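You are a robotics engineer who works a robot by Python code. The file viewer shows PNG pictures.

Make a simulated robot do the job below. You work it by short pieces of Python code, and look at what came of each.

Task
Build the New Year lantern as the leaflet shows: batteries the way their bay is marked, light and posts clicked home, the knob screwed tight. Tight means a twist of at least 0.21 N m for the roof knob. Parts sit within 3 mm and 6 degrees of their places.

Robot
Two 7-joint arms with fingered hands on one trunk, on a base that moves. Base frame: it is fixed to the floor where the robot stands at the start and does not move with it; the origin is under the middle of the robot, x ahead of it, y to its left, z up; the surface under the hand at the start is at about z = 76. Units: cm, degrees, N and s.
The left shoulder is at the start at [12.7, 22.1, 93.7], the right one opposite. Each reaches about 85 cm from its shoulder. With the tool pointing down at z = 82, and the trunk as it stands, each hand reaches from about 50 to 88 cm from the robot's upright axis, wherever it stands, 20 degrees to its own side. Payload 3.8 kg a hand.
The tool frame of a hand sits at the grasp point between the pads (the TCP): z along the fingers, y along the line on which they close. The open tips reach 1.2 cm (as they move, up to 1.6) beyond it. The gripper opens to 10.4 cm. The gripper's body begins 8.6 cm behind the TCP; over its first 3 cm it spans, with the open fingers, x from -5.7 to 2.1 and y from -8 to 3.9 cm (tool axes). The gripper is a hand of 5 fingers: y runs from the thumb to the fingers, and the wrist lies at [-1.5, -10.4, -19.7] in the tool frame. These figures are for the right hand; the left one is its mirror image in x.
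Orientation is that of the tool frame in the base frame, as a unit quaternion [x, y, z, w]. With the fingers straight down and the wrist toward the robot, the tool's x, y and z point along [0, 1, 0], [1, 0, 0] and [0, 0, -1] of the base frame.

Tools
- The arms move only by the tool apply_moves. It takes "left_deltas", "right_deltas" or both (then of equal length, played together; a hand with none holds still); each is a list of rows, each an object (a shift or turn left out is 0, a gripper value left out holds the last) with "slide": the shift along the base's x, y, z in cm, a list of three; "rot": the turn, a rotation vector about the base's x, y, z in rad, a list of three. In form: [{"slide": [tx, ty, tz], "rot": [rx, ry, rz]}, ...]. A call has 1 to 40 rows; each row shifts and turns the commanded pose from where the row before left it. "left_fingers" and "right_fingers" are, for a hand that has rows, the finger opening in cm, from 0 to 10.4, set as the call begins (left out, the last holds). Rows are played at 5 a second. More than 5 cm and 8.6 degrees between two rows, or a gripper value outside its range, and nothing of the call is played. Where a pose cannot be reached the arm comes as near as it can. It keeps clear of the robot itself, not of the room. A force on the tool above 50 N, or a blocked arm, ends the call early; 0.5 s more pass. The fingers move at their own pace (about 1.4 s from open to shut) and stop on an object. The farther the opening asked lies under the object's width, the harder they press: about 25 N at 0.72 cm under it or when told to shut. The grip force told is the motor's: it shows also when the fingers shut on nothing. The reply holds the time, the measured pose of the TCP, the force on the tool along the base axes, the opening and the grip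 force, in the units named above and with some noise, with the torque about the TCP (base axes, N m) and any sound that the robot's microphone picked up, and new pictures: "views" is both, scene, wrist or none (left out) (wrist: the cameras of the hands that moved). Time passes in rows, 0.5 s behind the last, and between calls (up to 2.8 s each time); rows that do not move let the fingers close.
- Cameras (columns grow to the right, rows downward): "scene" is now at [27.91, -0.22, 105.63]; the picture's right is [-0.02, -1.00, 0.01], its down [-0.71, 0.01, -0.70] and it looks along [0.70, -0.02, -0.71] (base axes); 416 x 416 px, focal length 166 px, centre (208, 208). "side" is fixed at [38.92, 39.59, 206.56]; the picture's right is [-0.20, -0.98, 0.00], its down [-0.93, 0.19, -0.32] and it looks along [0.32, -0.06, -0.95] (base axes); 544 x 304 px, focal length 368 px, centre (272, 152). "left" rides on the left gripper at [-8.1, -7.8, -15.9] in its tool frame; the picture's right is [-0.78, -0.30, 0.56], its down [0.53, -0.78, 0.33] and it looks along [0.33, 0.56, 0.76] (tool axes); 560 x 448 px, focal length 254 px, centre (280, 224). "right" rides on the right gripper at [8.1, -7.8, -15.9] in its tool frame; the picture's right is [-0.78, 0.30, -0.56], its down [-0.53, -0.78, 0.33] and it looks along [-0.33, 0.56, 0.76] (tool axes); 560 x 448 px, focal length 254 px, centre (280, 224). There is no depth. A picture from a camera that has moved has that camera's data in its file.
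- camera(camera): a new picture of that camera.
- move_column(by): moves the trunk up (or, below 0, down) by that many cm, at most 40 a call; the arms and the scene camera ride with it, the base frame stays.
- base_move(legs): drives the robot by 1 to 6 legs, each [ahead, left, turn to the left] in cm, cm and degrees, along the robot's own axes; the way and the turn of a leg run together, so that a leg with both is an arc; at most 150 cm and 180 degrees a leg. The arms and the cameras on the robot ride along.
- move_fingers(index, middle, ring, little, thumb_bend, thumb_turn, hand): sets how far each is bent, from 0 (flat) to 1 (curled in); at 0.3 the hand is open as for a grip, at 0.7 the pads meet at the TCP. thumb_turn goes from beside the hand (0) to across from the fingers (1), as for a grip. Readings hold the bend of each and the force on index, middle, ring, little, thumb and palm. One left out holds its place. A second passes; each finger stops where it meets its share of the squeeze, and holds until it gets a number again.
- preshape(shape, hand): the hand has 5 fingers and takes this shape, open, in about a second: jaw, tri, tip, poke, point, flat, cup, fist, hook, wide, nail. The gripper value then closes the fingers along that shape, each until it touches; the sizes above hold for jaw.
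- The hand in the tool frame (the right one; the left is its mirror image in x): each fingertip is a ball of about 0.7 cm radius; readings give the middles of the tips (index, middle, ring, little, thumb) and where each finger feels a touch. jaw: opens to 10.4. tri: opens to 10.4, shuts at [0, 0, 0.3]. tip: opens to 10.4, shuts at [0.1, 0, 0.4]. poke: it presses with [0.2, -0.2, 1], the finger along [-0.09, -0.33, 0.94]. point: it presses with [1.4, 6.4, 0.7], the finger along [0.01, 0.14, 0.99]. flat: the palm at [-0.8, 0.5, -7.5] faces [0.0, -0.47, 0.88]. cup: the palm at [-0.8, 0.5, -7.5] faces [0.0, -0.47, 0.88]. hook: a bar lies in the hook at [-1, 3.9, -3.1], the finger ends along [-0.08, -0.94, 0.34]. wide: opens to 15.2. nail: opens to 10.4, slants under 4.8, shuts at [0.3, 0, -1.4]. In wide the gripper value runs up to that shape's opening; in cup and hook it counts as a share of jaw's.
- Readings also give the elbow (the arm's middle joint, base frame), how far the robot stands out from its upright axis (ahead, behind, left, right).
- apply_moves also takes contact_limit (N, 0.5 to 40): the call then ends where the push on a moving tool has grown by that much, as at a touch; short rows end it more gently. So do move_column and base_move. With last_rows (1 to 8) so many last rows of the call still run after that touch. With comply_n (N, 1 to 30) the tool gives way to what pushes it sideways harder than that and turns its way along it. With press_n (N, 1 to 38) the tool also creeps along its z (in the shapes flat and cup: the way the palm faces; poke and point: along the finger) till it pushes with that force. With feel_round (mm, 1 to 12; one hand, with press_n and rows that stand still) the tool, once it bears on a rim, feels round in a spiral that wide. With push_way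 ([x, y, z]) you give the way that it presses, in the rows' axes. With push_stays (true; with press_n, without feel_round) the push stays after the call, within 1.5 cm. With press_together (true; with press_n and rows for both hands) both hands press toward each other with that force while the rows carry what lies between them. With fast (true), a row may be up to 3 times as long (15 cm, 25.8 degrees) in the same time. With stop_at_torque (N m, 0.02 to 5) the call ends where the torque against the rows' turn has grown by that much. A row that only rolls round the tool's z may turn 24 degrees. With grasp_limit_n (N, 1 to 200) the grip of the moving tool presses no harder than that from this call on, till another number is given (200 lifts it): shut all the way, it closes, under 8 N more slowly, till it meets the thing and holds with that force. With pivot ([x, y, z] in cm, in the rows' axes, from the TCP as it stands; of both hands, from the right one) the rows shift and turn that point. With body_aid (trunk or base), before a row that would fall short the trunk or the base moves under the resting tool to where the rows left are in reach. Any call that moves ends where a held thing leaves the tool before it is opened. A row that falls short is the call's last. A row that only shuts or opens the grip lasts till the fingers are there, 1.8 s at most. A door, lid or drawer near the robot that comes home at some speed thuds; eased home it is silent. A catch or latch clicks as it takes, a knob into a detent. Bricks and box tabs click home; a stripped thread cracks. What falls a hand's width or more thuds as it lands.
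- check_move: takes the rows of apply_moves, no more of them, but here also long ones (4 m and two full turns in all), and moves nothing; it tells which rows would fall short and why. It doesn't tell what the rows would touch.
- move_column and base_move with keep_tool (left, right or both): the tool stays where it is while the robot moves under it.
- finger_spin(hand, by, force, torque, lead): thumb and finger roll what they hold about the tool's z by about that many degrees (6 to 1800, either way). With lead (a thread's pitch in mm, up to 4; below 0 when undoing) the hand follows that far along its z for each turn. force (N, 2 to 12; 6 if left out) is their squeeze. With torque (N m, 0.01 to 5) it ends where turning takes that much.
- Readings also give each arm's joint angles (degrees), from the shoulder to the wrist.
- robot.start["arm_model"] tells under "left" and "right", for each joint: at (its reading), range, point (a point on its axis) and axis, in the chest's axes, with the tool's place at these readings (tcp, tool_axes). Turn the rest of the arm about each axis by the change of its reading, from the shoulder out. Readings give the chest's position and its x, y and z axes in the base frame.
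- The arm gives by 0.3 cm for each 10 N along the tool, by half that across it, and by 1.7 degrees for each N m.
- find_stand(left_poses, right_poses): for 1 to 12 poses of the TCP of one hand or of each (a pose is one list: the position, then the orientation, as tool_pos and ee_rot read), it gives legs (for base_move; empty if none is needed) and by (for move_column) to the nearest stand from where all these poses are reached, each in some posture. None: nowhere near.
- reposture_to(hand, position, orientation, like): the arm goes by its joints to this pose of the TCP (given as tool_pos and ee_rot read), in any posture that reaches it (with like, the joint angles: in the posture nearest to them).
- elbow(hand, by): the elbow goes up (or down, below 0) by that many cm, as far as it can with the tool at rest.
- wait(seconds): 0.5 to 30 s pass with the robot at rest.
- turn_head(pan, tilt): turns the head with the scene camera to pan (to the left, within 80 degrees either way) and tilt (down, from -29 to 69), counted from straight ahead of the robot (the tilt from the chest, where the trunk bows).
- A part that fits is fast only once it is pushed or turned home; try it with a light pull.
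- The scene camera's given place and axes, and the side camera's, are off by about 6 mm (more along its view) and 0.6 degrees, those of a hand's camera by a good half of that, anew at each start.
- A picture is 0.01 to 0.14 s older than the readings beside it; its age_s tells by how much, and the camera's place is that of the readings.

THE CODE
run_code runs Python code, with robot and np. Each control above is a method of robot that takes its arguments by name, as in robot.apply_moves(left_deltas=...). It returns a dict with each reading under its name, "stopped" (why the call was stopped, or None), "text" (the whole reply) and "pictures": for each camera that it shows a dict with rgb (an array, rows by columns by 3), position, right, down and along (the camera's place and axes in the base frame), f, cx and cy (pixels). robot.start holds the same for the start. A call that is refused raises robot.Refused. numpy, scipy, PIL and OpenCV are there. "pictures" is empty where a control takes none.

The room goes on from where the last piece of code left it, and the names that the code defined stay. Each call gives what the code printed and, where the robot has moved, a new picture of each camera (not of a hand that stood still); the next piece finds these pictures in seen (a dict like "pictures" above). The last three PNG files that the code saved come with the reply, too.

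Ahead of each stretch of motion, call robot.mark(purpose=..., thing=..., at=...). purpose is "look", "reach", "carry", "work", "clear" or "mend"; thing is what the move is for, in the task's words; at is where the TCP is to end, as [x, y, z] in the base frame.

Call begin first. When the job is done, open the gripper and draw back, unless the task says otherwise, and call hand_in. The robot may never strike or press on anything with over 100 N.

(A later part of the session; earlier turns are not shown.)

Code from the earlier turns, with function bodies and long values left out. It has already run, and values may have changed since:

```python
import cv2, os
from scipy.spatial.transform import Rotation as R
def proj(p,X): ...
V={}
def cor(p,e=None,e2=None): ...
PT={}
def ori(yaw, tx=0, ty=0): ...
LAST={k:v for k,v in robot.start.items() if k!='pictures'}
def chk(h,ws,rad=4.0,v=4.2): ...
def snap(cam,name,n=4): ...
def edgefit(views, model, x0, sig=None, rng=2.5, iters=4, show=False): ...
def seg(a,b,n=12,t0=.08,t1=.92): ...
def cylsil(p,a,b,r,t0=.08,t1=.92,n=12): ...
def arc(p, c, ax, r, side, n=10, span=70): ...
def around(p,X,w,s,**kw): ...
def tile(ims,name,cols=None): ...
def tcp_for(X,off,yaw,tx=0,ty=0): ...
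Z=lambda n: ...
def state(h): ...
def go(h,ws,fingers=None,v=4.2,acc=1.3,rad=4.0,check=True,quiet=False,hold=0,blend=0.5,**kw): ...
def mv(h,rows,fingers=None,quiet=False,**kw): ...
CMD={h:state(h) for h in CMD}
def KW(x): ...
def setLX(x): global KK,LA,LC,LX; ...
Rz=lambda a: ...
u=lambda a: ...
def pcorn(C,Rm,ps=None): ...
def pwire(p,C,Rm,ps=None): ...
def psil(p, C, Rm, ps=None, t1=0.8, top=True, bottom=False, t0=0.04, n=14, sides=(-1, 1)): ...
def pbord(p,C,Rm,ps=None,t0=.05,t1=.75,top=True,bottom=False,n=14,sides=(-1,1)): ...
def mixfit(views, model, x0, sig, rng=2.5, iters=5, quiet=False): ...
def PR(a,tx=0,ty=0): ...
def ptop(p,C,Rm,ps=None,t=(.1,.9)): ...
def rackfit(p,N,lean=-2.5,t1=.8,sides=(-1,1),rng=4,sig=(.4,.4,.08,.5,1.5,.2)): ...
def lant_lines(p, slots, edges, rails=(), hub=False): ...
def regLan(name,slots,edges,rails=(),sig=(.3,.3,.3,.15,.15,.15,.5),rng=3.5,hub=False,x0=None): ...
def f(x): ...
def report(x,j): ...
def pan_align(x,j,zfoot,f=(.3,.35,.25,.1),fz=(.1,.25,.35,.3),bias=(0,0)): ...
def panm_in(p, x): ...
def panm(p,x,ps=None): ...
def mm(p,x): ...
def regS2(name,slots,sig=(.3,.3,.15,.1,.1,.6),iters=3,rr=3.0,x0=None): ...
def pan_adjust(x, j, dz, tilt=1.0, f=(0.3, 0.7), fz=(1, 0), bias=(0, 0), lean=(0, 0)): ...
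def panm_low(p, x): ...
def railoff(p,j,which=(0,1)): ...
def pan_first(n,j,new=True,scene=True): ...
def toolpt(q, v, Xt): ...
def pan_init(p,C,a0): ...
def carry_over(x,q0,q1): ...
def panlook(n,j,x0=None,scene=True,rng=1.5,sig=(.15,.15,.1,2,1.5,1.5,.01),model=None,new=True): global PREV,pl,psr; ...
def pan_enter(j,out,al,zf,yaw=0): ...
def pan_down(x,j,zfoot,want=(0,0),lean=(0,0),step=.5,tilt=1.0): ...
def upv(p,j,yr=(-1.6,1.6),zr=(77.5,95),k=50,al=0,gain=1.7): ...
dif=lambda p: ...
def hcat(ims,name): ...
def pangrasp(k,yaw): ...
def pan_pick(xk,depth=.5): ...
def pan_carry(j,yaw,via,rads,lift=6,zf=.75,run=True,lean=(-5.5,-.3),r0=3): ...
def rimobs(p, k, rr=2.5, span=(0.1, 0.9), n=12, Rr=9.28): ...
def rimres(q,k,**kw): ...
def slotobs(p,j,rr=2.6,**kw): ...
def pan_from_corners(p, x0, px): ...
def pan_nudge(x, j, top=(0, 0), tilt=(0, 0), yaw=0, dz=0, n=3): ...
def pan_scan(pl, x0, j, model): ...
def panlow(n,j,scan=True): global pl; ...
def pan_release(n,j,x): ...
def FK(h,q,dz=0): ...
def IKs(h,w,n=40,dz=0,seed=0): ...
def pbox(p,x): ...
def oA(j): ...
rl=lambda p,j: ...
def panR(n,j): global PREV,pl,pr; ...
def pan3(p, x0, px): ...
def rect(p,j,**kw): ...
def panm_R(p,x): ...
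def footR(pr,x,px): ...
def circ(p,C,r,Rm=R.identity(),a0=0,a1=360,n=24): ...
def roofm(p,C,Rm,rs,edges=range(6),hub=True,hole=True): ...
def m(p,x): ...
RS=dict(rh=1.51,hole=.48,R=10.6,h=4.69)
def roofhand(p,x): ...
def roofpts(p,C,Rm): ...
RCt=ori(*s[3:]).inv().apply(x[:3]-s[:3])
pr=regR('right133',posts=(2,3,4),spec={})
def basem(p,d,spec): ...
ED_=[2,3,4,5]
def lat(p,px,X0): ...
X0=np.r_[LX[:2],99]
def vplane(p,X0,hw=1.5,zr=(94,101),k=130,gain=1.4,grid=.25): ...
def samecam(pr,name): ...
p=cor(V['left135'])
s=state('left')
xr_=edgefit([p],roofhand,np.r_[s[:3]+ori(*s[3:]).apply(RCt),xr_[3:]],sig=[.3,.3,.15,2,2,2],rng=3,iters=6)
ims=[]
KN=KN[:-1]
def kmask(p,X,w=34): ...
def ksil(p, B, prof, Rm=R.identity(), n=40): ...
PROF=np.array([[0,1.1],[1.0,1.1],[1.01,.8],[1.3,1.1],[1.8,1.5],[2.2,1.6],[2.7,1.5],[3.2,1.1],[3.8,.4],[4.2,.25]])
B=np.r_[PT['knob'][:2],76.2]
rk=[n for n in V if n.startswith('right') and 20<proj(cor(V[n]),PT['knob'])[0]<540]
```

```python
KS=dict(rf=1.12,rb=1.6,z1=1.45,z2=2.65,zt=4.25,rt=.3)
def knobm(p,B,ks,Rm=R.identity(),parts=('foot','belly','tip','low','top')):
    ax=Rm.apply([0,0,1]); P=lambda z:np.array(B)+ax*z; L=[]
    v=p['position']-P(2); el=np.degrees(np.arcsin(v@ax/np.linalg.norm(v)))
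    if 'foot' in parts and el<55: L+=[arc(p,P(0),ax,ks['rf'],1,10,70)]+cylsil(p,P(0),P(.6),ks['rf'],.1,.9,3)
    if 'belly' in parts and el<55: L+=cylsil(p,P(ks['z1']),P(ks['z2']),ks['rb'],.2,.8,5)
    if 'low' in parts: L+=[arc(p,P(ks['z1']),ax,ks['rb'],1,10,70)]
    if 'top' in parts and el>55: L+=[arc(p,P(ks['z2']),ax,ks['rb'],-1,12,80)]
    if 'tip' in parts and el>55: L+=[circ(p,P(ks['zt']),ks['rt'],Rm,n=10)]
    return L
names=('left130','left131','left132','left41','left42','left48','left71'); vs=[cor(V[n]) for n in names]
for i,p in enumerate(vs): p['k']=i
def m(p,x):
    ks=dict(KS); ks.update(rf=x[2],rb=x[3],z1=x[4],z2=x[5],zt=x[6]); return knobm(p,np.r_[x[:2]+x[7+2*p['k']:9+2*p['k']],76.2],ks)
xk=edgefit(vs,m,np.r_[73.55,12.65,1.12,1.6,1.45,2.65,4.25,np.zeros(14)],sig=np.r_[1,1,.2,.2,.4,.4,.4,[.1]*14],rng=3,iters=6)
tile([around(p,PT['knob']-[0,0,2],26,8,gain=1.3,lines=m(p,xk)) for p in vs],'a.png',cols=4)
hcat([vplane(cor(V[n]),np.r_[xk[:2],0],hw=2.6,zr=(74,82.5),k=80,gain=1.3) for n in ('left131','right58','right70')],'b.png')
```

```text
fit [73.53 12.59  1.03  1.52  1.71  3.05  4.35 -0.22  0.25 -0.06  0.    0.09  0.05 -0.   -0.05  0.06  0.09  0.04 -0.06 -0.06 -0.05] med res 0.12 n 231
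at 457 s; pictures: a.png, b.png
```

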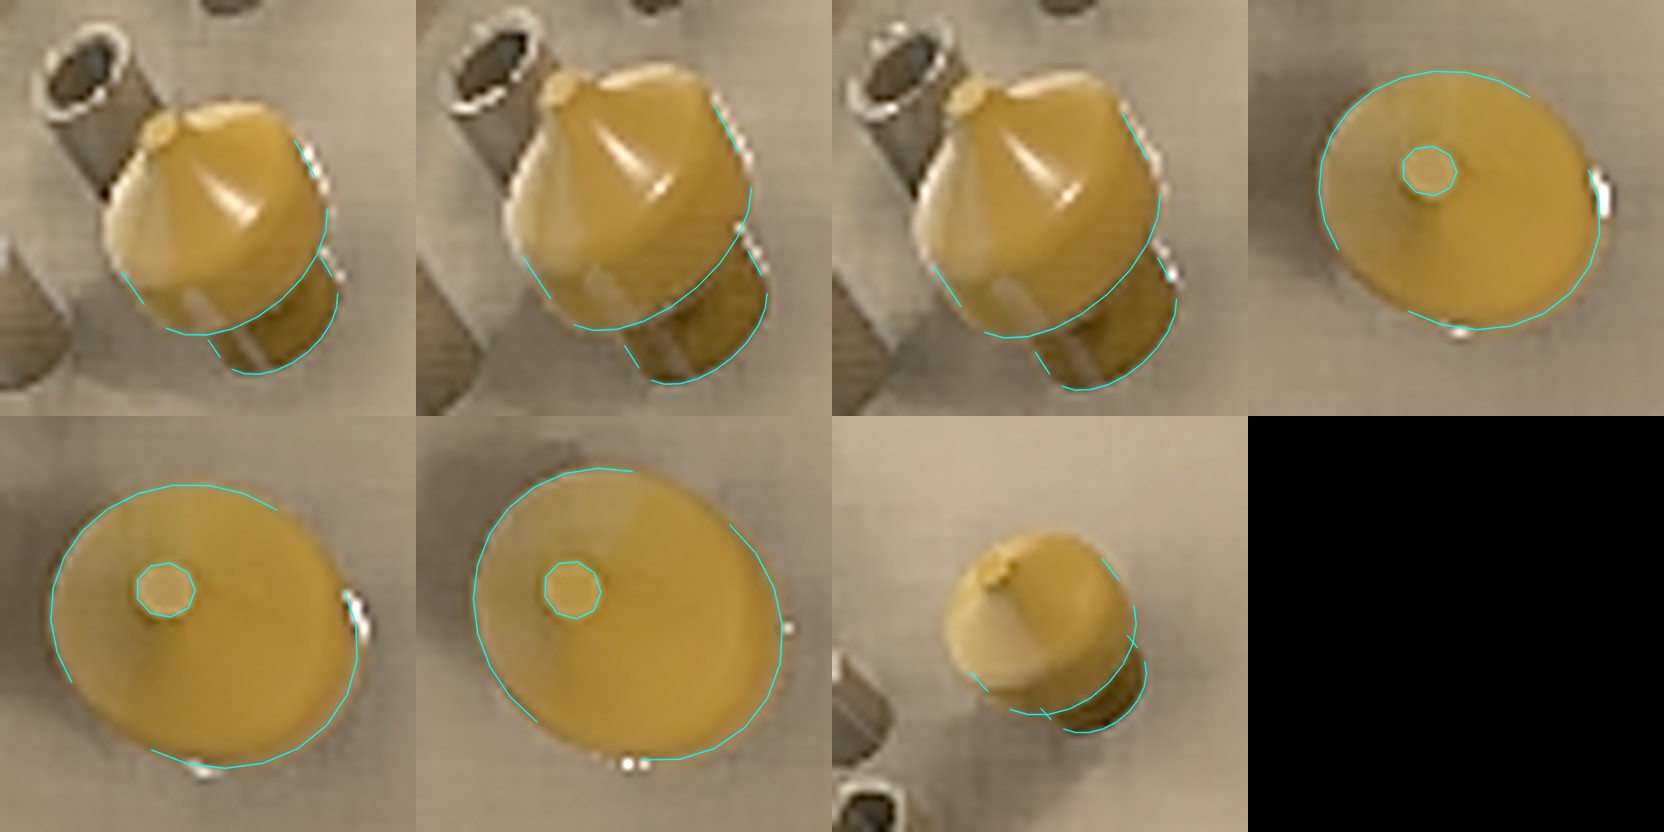

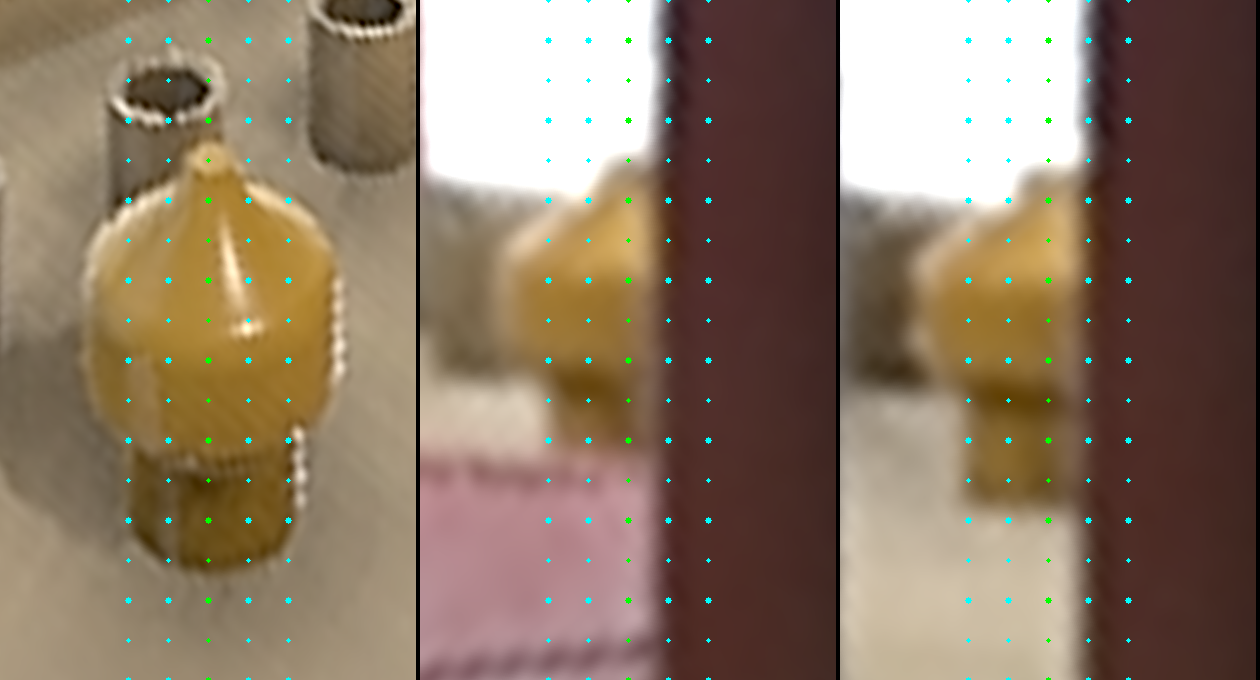

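```python
KS=dict(rf=1.05,rb=1.56,z1=1.75,z2=3.05,zt=4.35,rt=.3); KB=np.array([73.53,12.6,76.2])
c=state('left'); gk=np.r_[KB[:2],79.0,-75,0,0]
wsK=[c+[0,0,6,0,0,0],[60,-4,101,-70,0,0],gk+[0,0,10,0,0,0],gk+[0,0,3.5,0,0,0]]
for y0,y1 in ((-45,-205),(-35,-215),(-30,-230)):
    wk=np.r_[43.5,-19.38,102.0,y0,0,0]
    chk('left',wsK+[gk,gk+[0,0,8,0,0,0],[62,0,104,-55,0,0],wk+[0,0,1.5,0,0,0],wk],rad=[2.5,10,5,.1,.1,4,10,1])
    chk('left',[wk,np.r_[wk[:2],101.2,y1,0,0],np.r_[wk[:2],101.2,y0,0,0]],rad=[.1,.1])
```

```text
29 rows: every row is in reach 
40 rows: every row is in reach 
29 rows: every row is in reach 
40 rows: every row is in reach 
29 rows: every row is in reach 
40 rows: every row is in reach
at 457 s; pictures: scene, side
```

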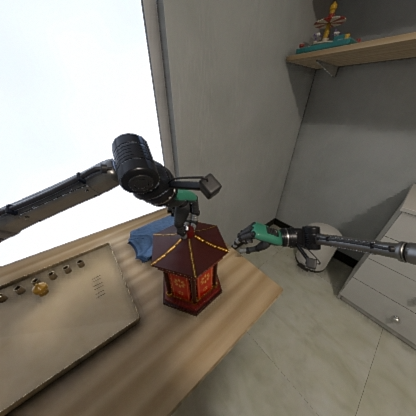

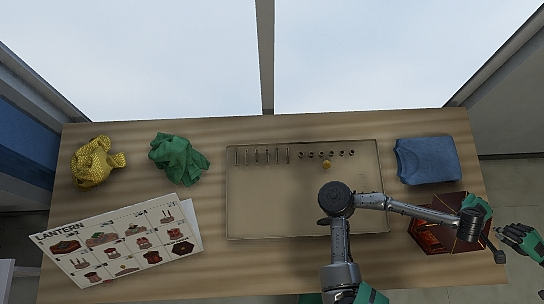

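```python
robot.mark(purpose='clear',thing='roof',at=[float(c[0]),float(c[1]),103.5])
CMD['left']=c.copy(); mv('left',[[0,0,-.05],[0,0,0],[0,0,0]],fingers=4.6,quiet=True)
snap('left','left136')
robot.mark(purpose='reach',thing='knob',at=[float(v) for v in gk[:3]])
r=go('left',wsK,rad=[2.5,10,5],v=4.2,hold=2,blend=0)
p=snap('left','left137'); snap('right','right137'); snap('scene','scene137')
km=lambda p,x:knobm(p,x[:3],KS,PR(0,*x[3:5]))
xk=edgefit([p],km,np.r_[KB,0,0],sig=[.5,.5,.08,.1,.1],rng=4,iters=6)
hcat([around(p,KB+[0,0,2],50,8,gain=1.3,lines=km(p,xk)),around(samecam(pr,'right137'),np.r_[LX[:2],93],110,4,gain=1.5)],'a.png')
```

```text
err [ 0.07 -0.14  0.02 -0.09 -0.15 -0.11]
left [ 73.6   12.46  82.52 -75.09  -0.15  -0.11] F [0.1, 0.5, 0.7] mean [0.43, 0.24, -0.09] T [-0.03, -0.03, -0.01] w 4.63 g 0.2 ff [0.0, 0.0, 0.0, 0.1, 0.1, 0.1] 
   q [63.7, 96.0, -65.9, 95.2, 117.2, -45.0, -41.9] elb [48.12, 43.92, 110.24] touch None
t 463.4 stopped None 
fit [73.65 12.58 76.18  0.01  0.01] med res 0.08 n 29
at 463 s; pictures: scene, left, side, a.png
```

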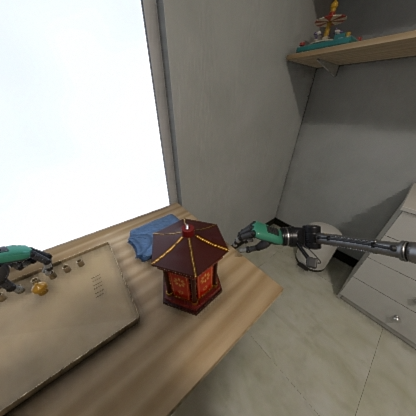

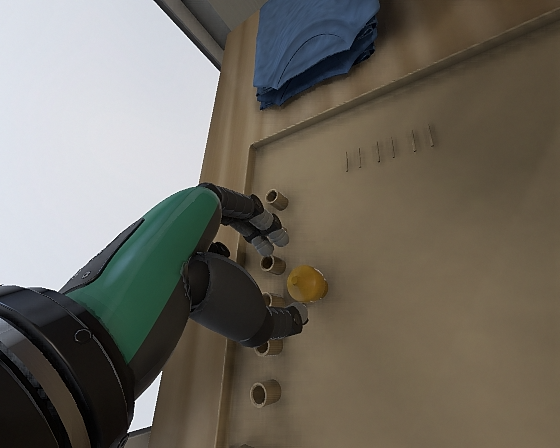

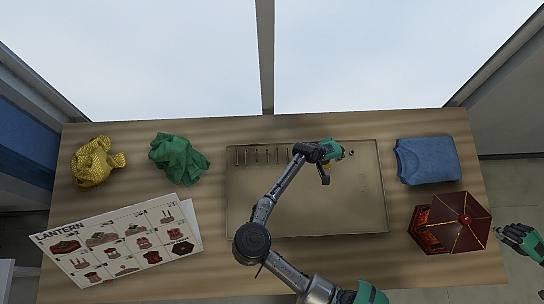

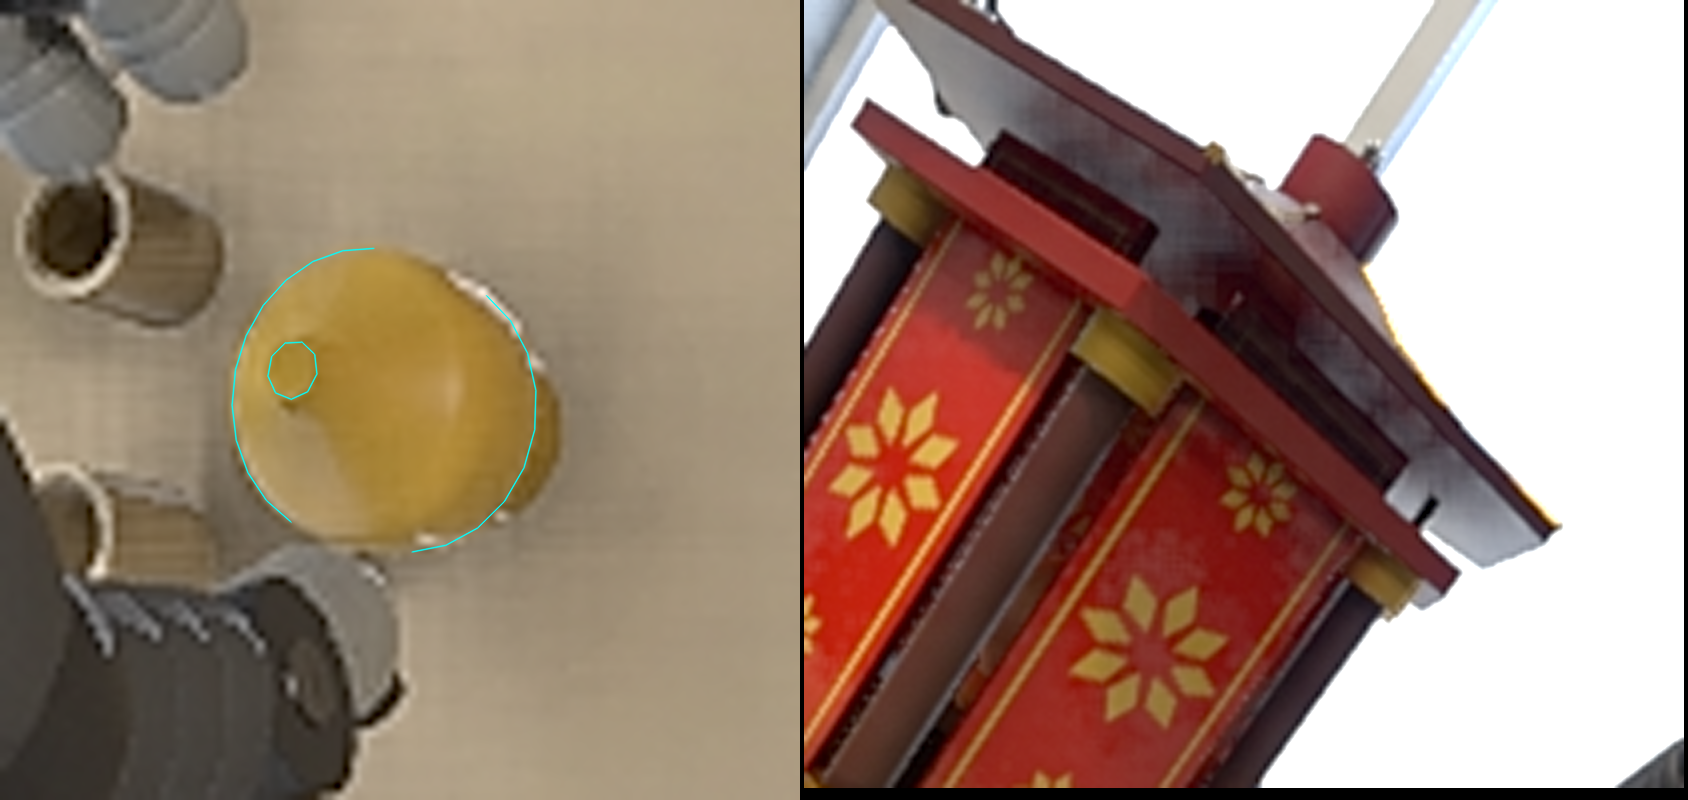

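```python
CMD['left']=state('left'); tgt=np.r_[xk[:2],79.0,-75,0,0]
r=go('left',[tgt+[0,0,1.5,0,0,0],tgt],v=1.3,acc=.6,rad=1,hold=1,blend=0,contact_limit=3)
p=snap('left','left138')
km=lambda p,x:knobm(p,x[:3],KS,PR(0,*x[3:5]))
xk=edgefit([p],km,xk,sig=[.5,.5,.08,.1,.1],rng=3,iters=6); s=state('left'); print(ori(*s[3:]).inv().apply(xk[:3]-s[:3]))
hcat([around(p,KB+[0,0,2],50,8,gain=1.3,lines=km(p,xk))],'a.png')
```

```text
err [ 0.2   0.   -0.12 -0.02 -0.12 -0.05]
left [ 73.85  12.59  78.88 -75.02  -0.12  -0.05] F [-0.7, -1.3, -0.5] mean None T [0.02, -0.03, 0.0] w 4.63 g 0.1 ff [0.0, 0.0, 0.1, 0.1, 0.1, 0.1] 
   q [61.3, 93.7, -68.4, 92.7, 118.9, -40.8, -45.6] elb [48.88, 43.36, 109.18] touch None
t 465.4 stopped None 
fit [73.65 12.68 76.18  0.01  0.03] med res 0.08 n 29
[-0.17 -0.14  2.7 ]
at 465 s; pictures: scene, left, side, a.png
```

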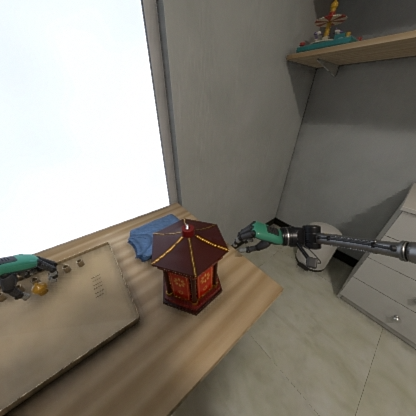

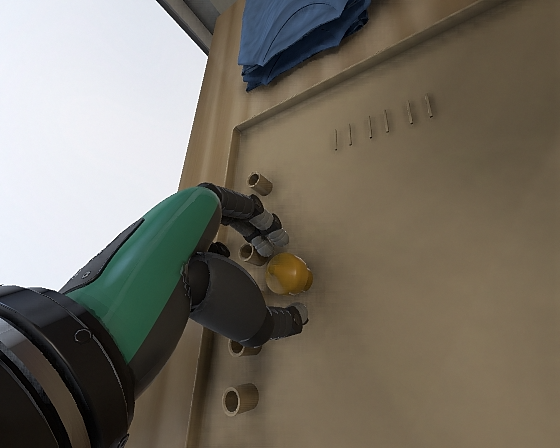

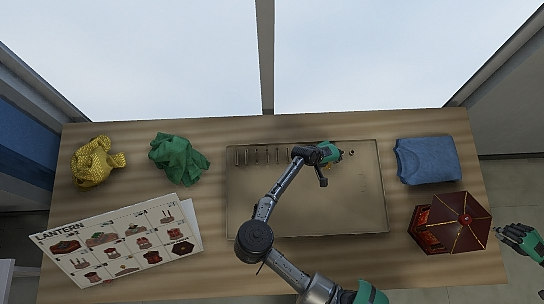

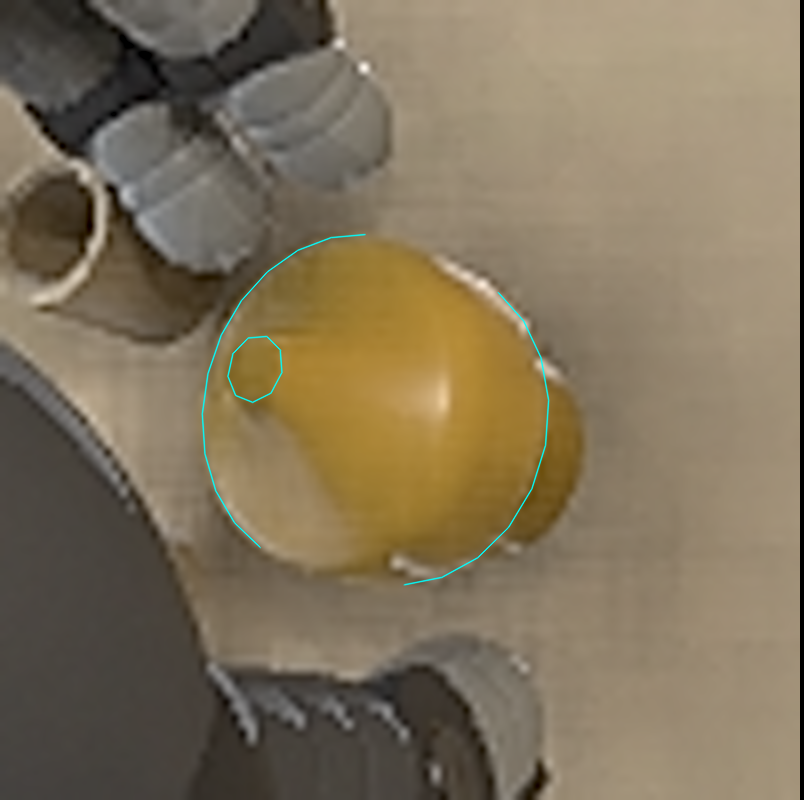

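```python
r=mv('left',[[-.16,.1,.06]]+Z(6),fingers=0,grasp_limit_n=12)
p=snap('left','left139'); print(LAST['left_fingertips'])
def km2(p,x):
    Rm=PR(0,*x[3:5]); ax=Rm.apply([0,0,1]); P=lambda z:x[:3]+ax*z
    return [arc(p,P(0),ax,KS['rf'],1,10,55),arc(p,P(KS['z1']),ax,KS['rb'],1,8,45),arc(p,P(KS['z2']),ax,KS['rb'],-1,12,60),circ(p,P(KS['zt']),KS['rt'],Rm,n=10)]
xk=edgefit([p],km2,xk,sig=[.3,.3,.08,3,3],rng=2.5,iters=6); s=state('left'); KCt=ori(*s[3:]).inv().apply(xk[:3]-s[:3]); print(KCt)
hcat([around(p,KB+[0,0,2],40,11,gain=1.3,lines=km2(p,xk)),around(cor(V['left138']),KB+[0,0,2],40,11,gain=1.3)],'a.png')
```

```text
left [ 73.46  12.62  78.85 -75.08  -0.14  -0.1 ] F [0.0, 0.4, 0.6] mean [0.1, -0.24, 0.13] T [0.04, -0.02, 0.0] w 2.63 g 11.7 ff [4.4, 5.3, 0.0, 0.1, 9.5, 0.0] 
   q [61.2, 94.3, -68.5, 93.4, 119.0, -40.5, -45.5] elb [48.59, 43.39, 109.48] touch [[-0.57, 1.55, 0.39], [0.72, 1.37, 0.37], None, None, [-0.03, -1.52, 0.32]]
t 467.2 stopped None 
[[-0.93, 1.99, 0.27], [0.91, 1.92, 0.35], [2.44, -0.64, -6.1], [3.61, -0.79, -6.65], [0.0, -2.13, 0.31]]
fit [73.29 13.01 77.06  1.79 -5.23] med res 0.18 n 20
[-0.06 -0.43  1.78]
at 467 s; pictures: scene, left, side, a.png
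```

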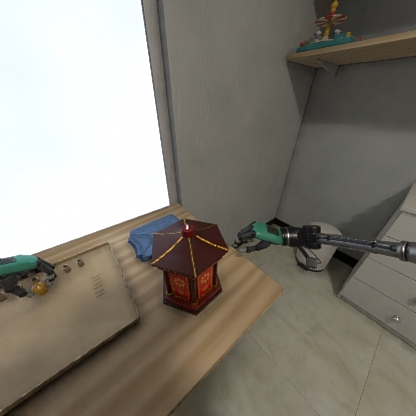

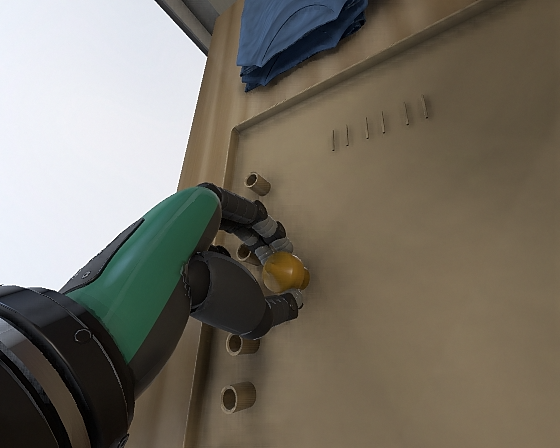

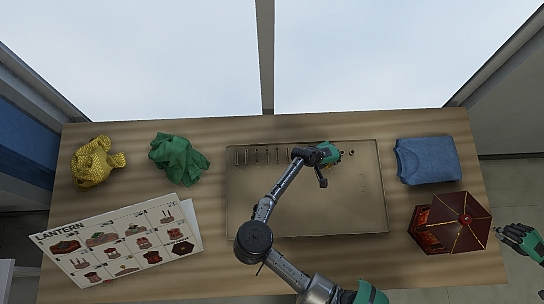

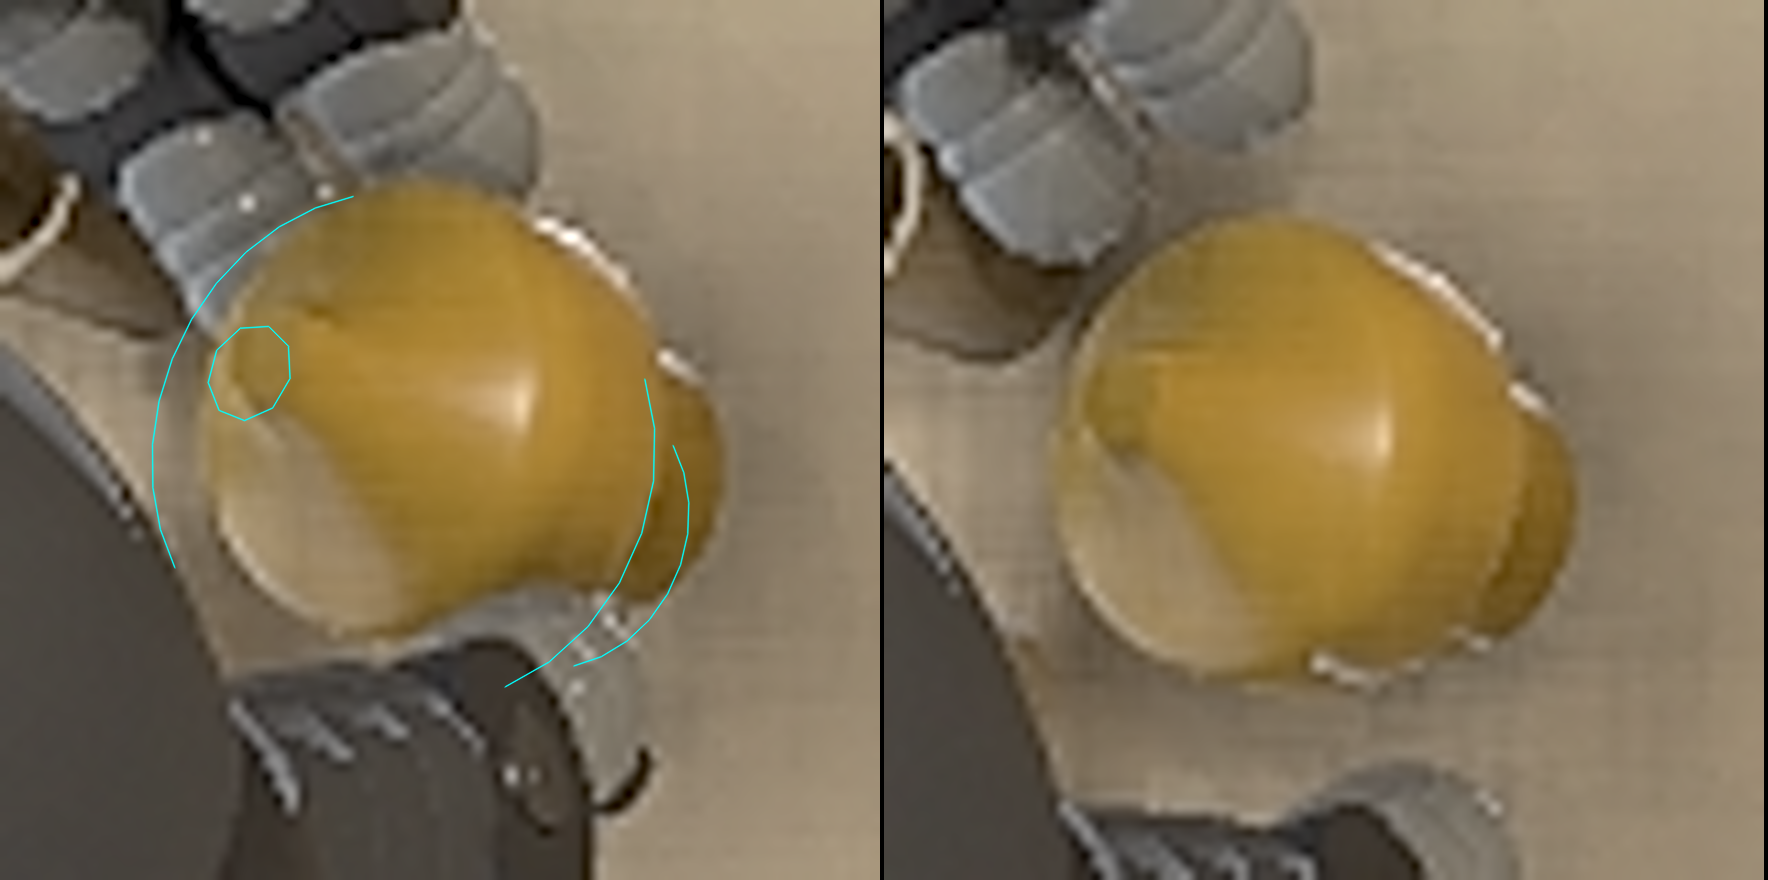

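```python
KCt=np.array([-0.03,0,2.67]); c=CMD['left'].copy(); wk=tcp_for([43.55,-19.38,99.75],KCt,-40,0,0)
robot.mark(purpose='carry',thing='knob',at=[float(wk[0]),float(wk[1]),101.4])
r=go('left',[c+[0,0,8,0,0,0],[62,-1,104,-55,0,0],wk+[0,0,1.6,0,0,0],wk],rad=[4,10,1.2],v=4.0,acc=.8,hold=3,blend=0)
for cam in ('left','right','scene'): snap(cam,cam+'140')
p=cor(V['left140']); s=state('left'); Bk=s[:3]+ori(*s[3:]).apply(KCt)
hcat([around(p,Bk,45,9,gain=1.4,lines=roofm(p,np.r_[43.55,-19.38,98.1],Rz(25.8),RS,edges=[])+km2(p,np.r_[Bk,0,0])),vplane(samecam(pr,'right140'),X0,hw=3,zr=(96,105),k=90),vplane(cor(V['scene140']),X0,hw=2.6,zr=(96,105),k=90)],'a.png')
```

```text
err [ 0.02 -0.02 -0.05 -0.07  0.09  0.01]
left [ 43.59 -19.37 102.37 -40.07   0.09   0.01] F [0.7, 0.4, 0.3] mean [0.24, -0.36, -0.18] T [0.0, 0.02, -0.01] w 2.51 g 12.4 ff [4.8, 5.7, 0.1, 0.1, 9.7, 0.1] 
   q [104.9, 32.8, -71.6, 113.6, 62.9, -103.3, 78.8] elb [54.21, 14.53, 112.06] touch [[-0.71, 1.52, 0.36], [0.7, 1.41, 0.38], None, None, [-0.04, -1.55, 0.34]]
t 471.9 stopped None
at 472 s; pictures: scene, left, side, a.png
```

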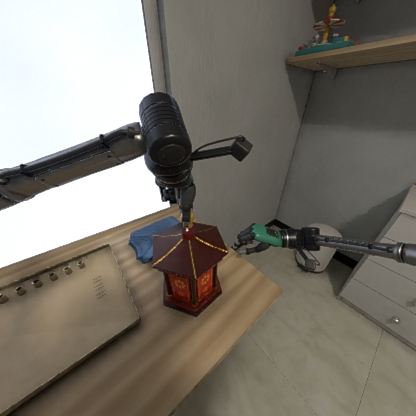

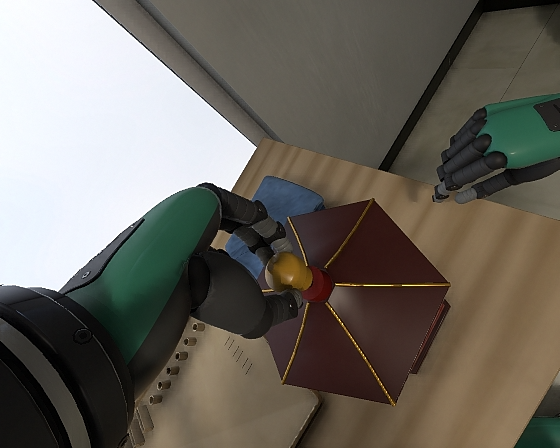

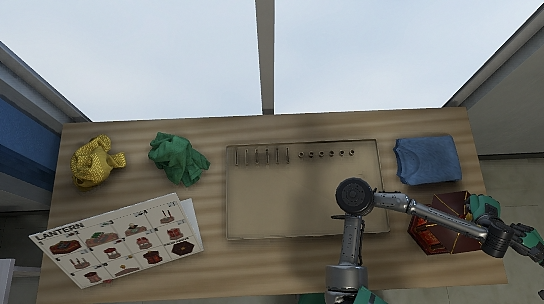

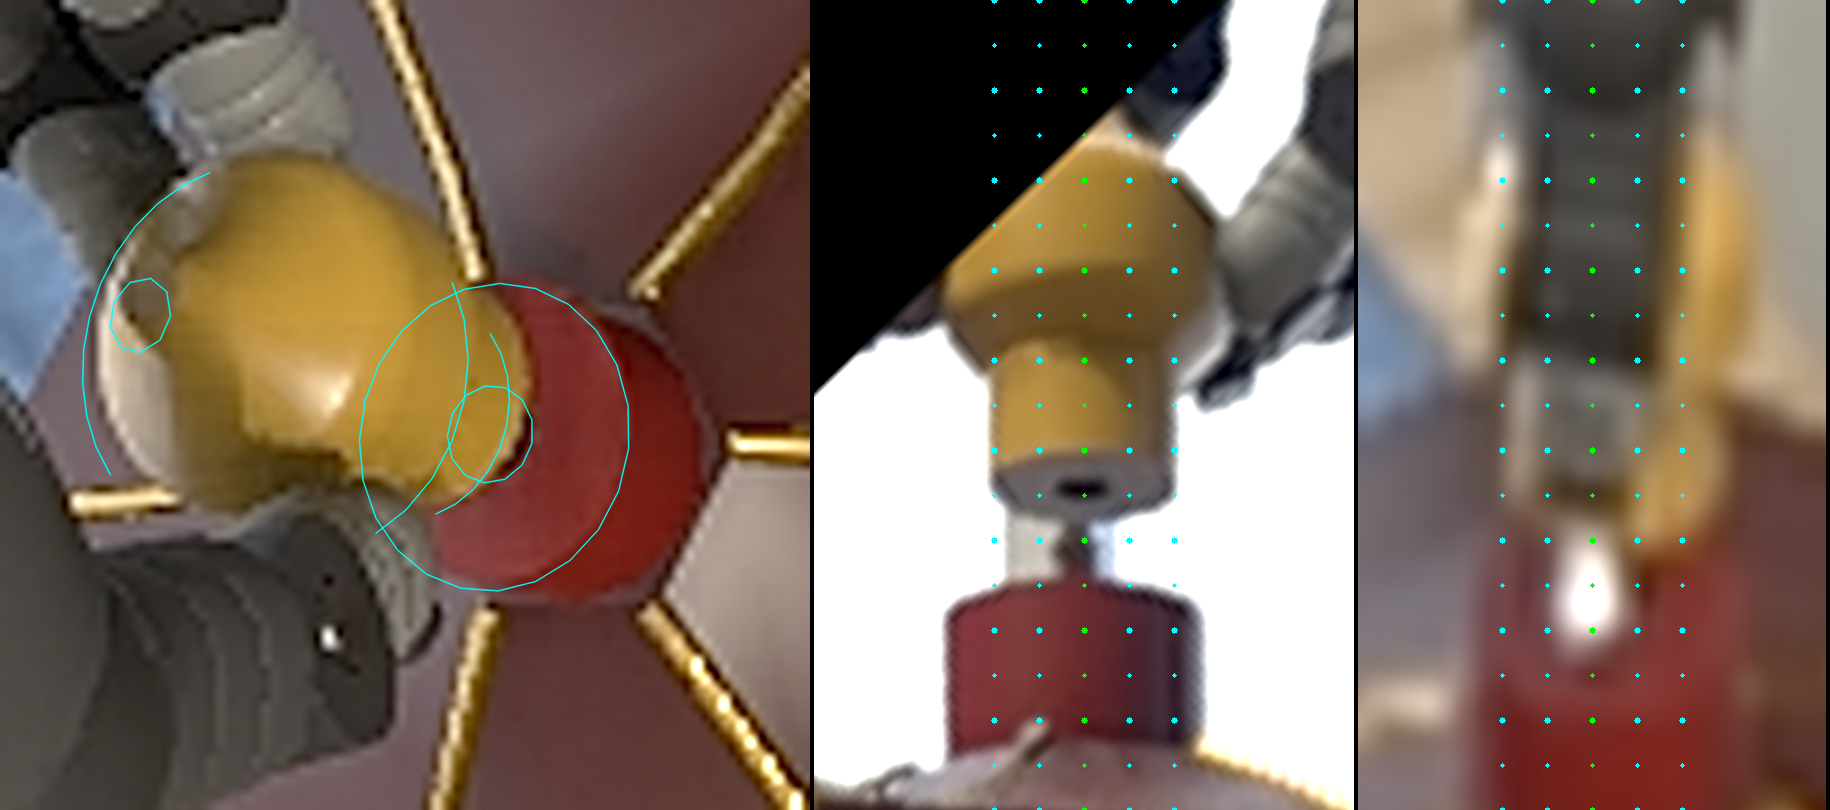

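```python
def arcA(p,c,ax,r,a0,a1,n=8):
    ax=np.array(ax,float); v=p['position']-np.array(c); v-=ax*(v@ax); v/=np.linalg.norm(v); nn=np.cross(ax,v); t=np.radians(np.linspace(a0,a1,n))
    return proj(p,np.array(c)+r*(np.outer(np.cos(t),v)+np.outer(np.sin(t),nn)))
ZZ=np.array([0,0,1.])
def hubm(p,x): return [arcA(p,x[:3],ZZ,1.51,-60,75,12)]+[proj(p,x[:3]+Rz(x[3]).apply(seg(RS['R']*u(60*k),RS['R']*u(60*k+60),10,.1,.9)+[0,0,-RS['h']])) for k in ED_]
ED_=[1,2,3,4]
xh=edgefit([p],hubm,np.r_[43.55,-19.38,98.1,25.8],sig=[.4,.4,.06,2],rng=3,iters=6)
def km3(p,x): P=lambda z:x[:3]+ZZ*z; return [arcA(p,P(0),ZZ,1.03,-35,70,10),arcA(p,P(2.95),ZZ,1.52,100,235,14)]
xk=edgefit([p],km3,np.r_[Bk[:2]+[-.1,-.1],xh[2]+1.55],sig=[.4,.4,.06],rng=3,iters=6); print(xk-xh[:3])
hcat([around(p,Bk,45,9,gain=1.4,lines=hubm(p,xh)+km3(p,xk)),around(p,Bk-[0,0,6],150,3,gain=1.4,lines=hubm(p,xh))],'a.png')
```

```text
fit [ 43.6  -19.47  98.17  25.99] med res 0.12 n 51
fit [ 43.12 -19.64 100.3 ] med res 0.11 n 24
[-0.49 -0.18  2.13]
at 472 s; pictures: a.png
```

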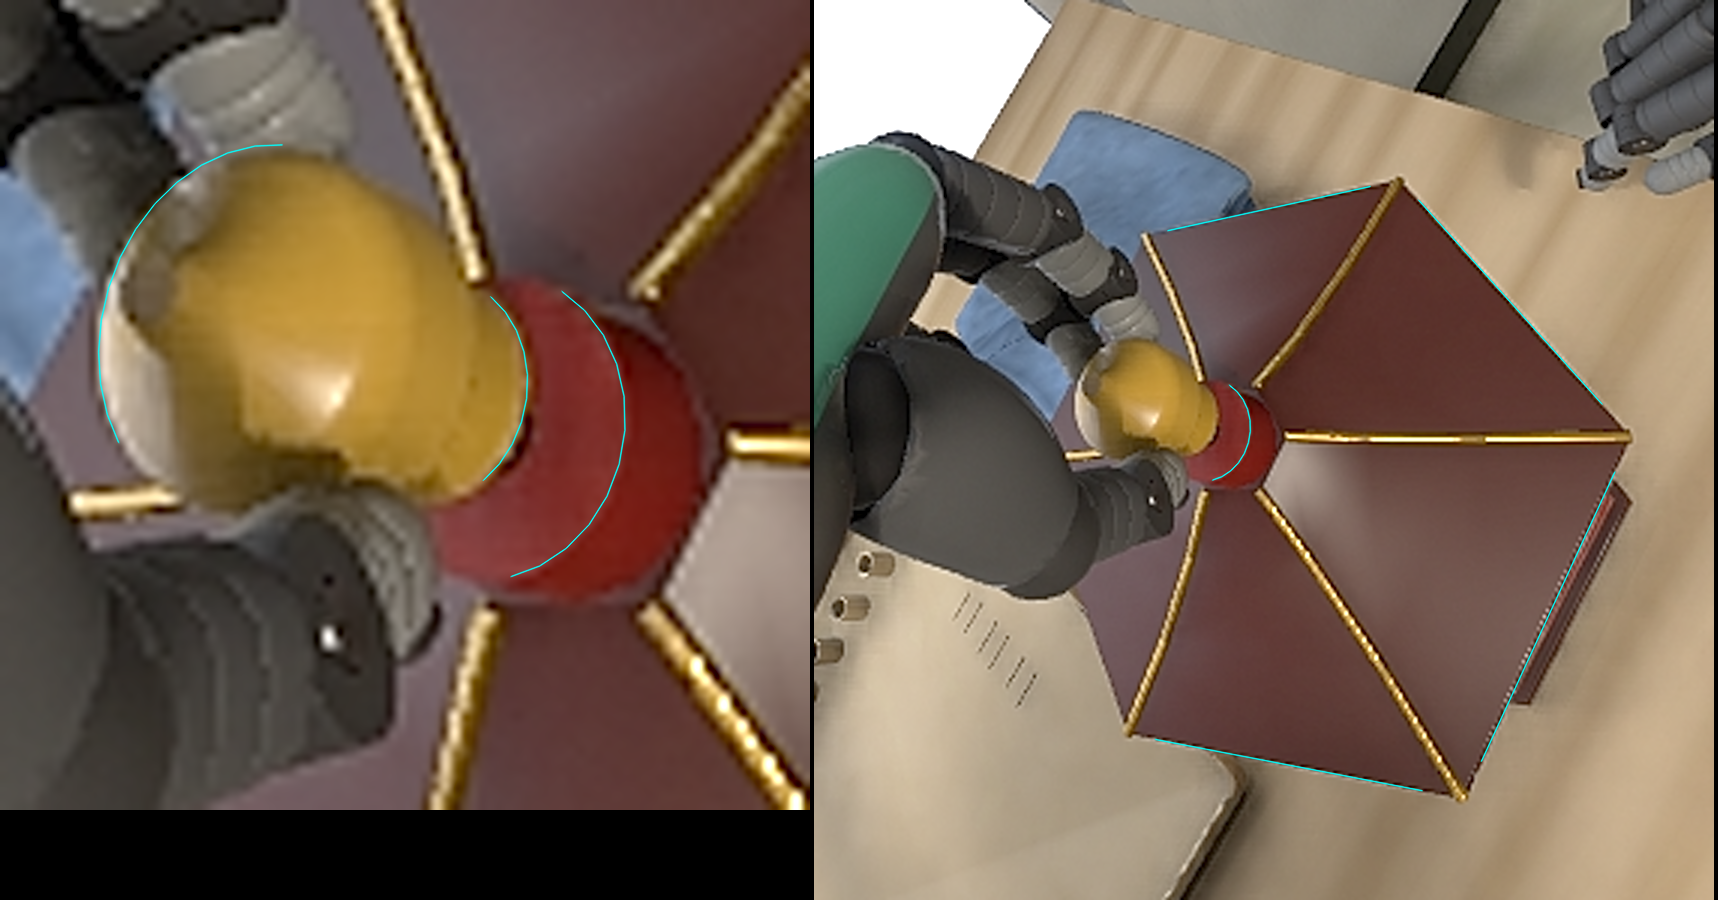

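```python
zb=xh[2]+1.52
f1=edgefit([p],lambda p,x:[arcA(p,np.r_[x[:2],zb],ZZ,1.02,-45,75,14)],np.r_[43.5,-19.6],sig=[.4,.4],rng=3,iters=6)
f2=edgefit([p],lambda p,x:[arcA(p,np.r_[x[:2],zb+2.95],ZZ,1.5,100,260,18)],np.r_[43.5,-19.6],sig=[.4,.4],rng=3,iters=6)
print(f1-xh[:2],f2-xh[:2])
ps=cor(V['scene140'])
hcat([around(p,Bk,45,9,gain=1.4,lines=[circ(p,np.r_[f1,zb],1.02),circ(p,np.r_[f2,zb+2.95],1.5),circ(p,np.r_[f2,zb+4.3],.3),circ(p,xh[:3],1.51)]),vplane(ps,X0,hw=2.6,zr=(95.5,104.5),k=90,gain=1.0),vplane(cor(V['scene137']),X0,hw=2.6,zr=(95.5,104.5),k=90,gain=1.0)],'a.png')
```

```text
fit [ 43.42 -19.62] med res 0.13 n 14
fit [ 43.64 -19.59] med res 0.1 n 18
[-0.18 -0.15] [ 0.04 -0.12]
at 472 s; pictures: a.png
```

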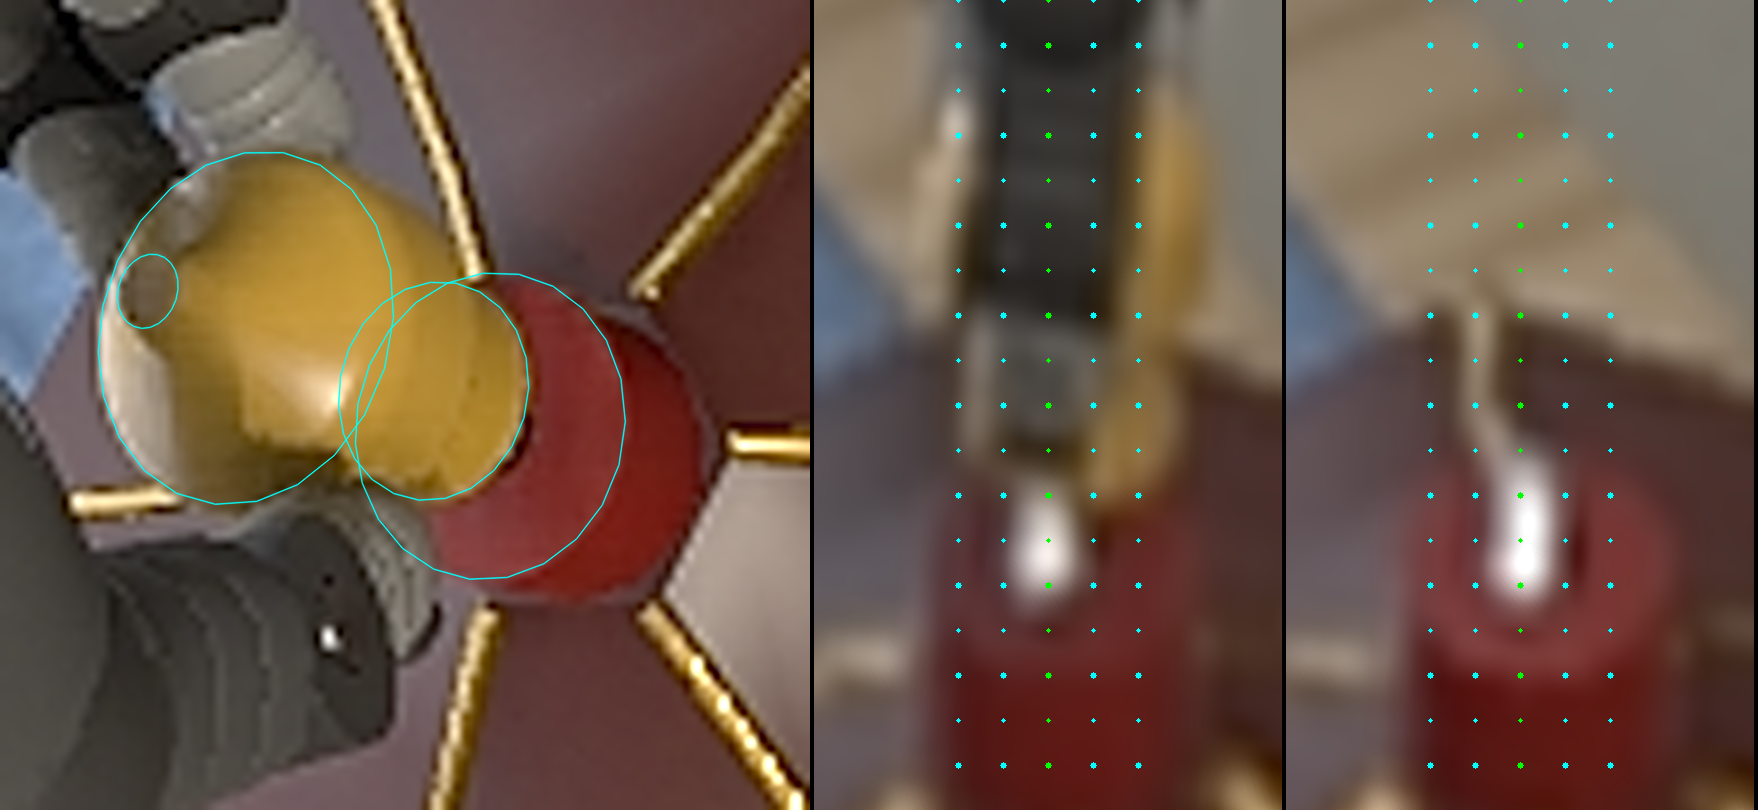

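```python
def shifted(p,d): q=dict(p); q['position']=p['position']+d; return q
def hubR(p,x): return [arcA(p,x,ZZ,1.51,-70,-22,6),arcA(p,x,ZZ,1.51,22,70,6)]+cylsil(p,x-[0,0,1.2],x,1.51,.1,.8,6)
def regHubR(name,H):
    q=samecam(pr,name); v=np.r_[(H-q['position'])[:2],0]; v/=np.linalg.norm(v); t=np.cross(ZZ,v)
    y=edgefit([q],lambda p,y:hubR(p,H+y[0]*t+y[1]*ZZ),np.zeros(2),sig=[.4,.4],rng=3,iters=5); return shifted(q,-(y[0]*t+y[1]*ZZ))
H0=xh[:3].copy(); qr=regHubR('right140',H0)
def kj(p,x):
    Rm=PR(0,*x[3:5]); ax=Rm.apply([0,0,1]); P=lambda z:x[:3]+ax*z; rf,rb,z1,z2=x[5:9]
    if p['cam']=='left': return [arcA(p,P(0),ax,rf,-45,75,14),arcA(p,P(z2),ax,rb,100,260,18)]
    return [arcA(p,P(0),ax,rf,-80,80,14),arcA(p,P(0),ax,rf,105,150,6),arcA(p,P(0),ax,rf,210,255,6),arcA(p,P(z1),ax,rb,-70,70,12)]+cylsil(p,P(0),P(1.2),rf,.2,.9,6)
xj=edgefit([p,qr],kj,np.r_[f1+[.05,0],zb-.05,0,0,1.02,1.52,1.9,2.95],sig=[.3,.3,.3,5,5,.05,.05,.2,.1],rng=2.5,iters=7)
print('foot',xj[:3]-H0,'axis',PR(0,*xj[3:5]).apply([0,0,1]))
hcat([around(p,Bk,45,9,gain=1.4,lines=kj(p,xj)),around(qr,Bk+[0,0,.5],32,14,gain=1.3,lines=kj(qr,xj)+hubR(qr,H0))],'a.png')
```

```text
fit [ 0.14 -0.15] med res 0.1 n 17
fit [ 43.48 -19.59  99.6   -0.05   0.99   1.05   1.51   1.73   3.17] med res 0.09 n 75
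foot [-0.12 -0.13  1.43] axis [0.02 0.   1.  ]
at 472 s; pictures: a.png
```

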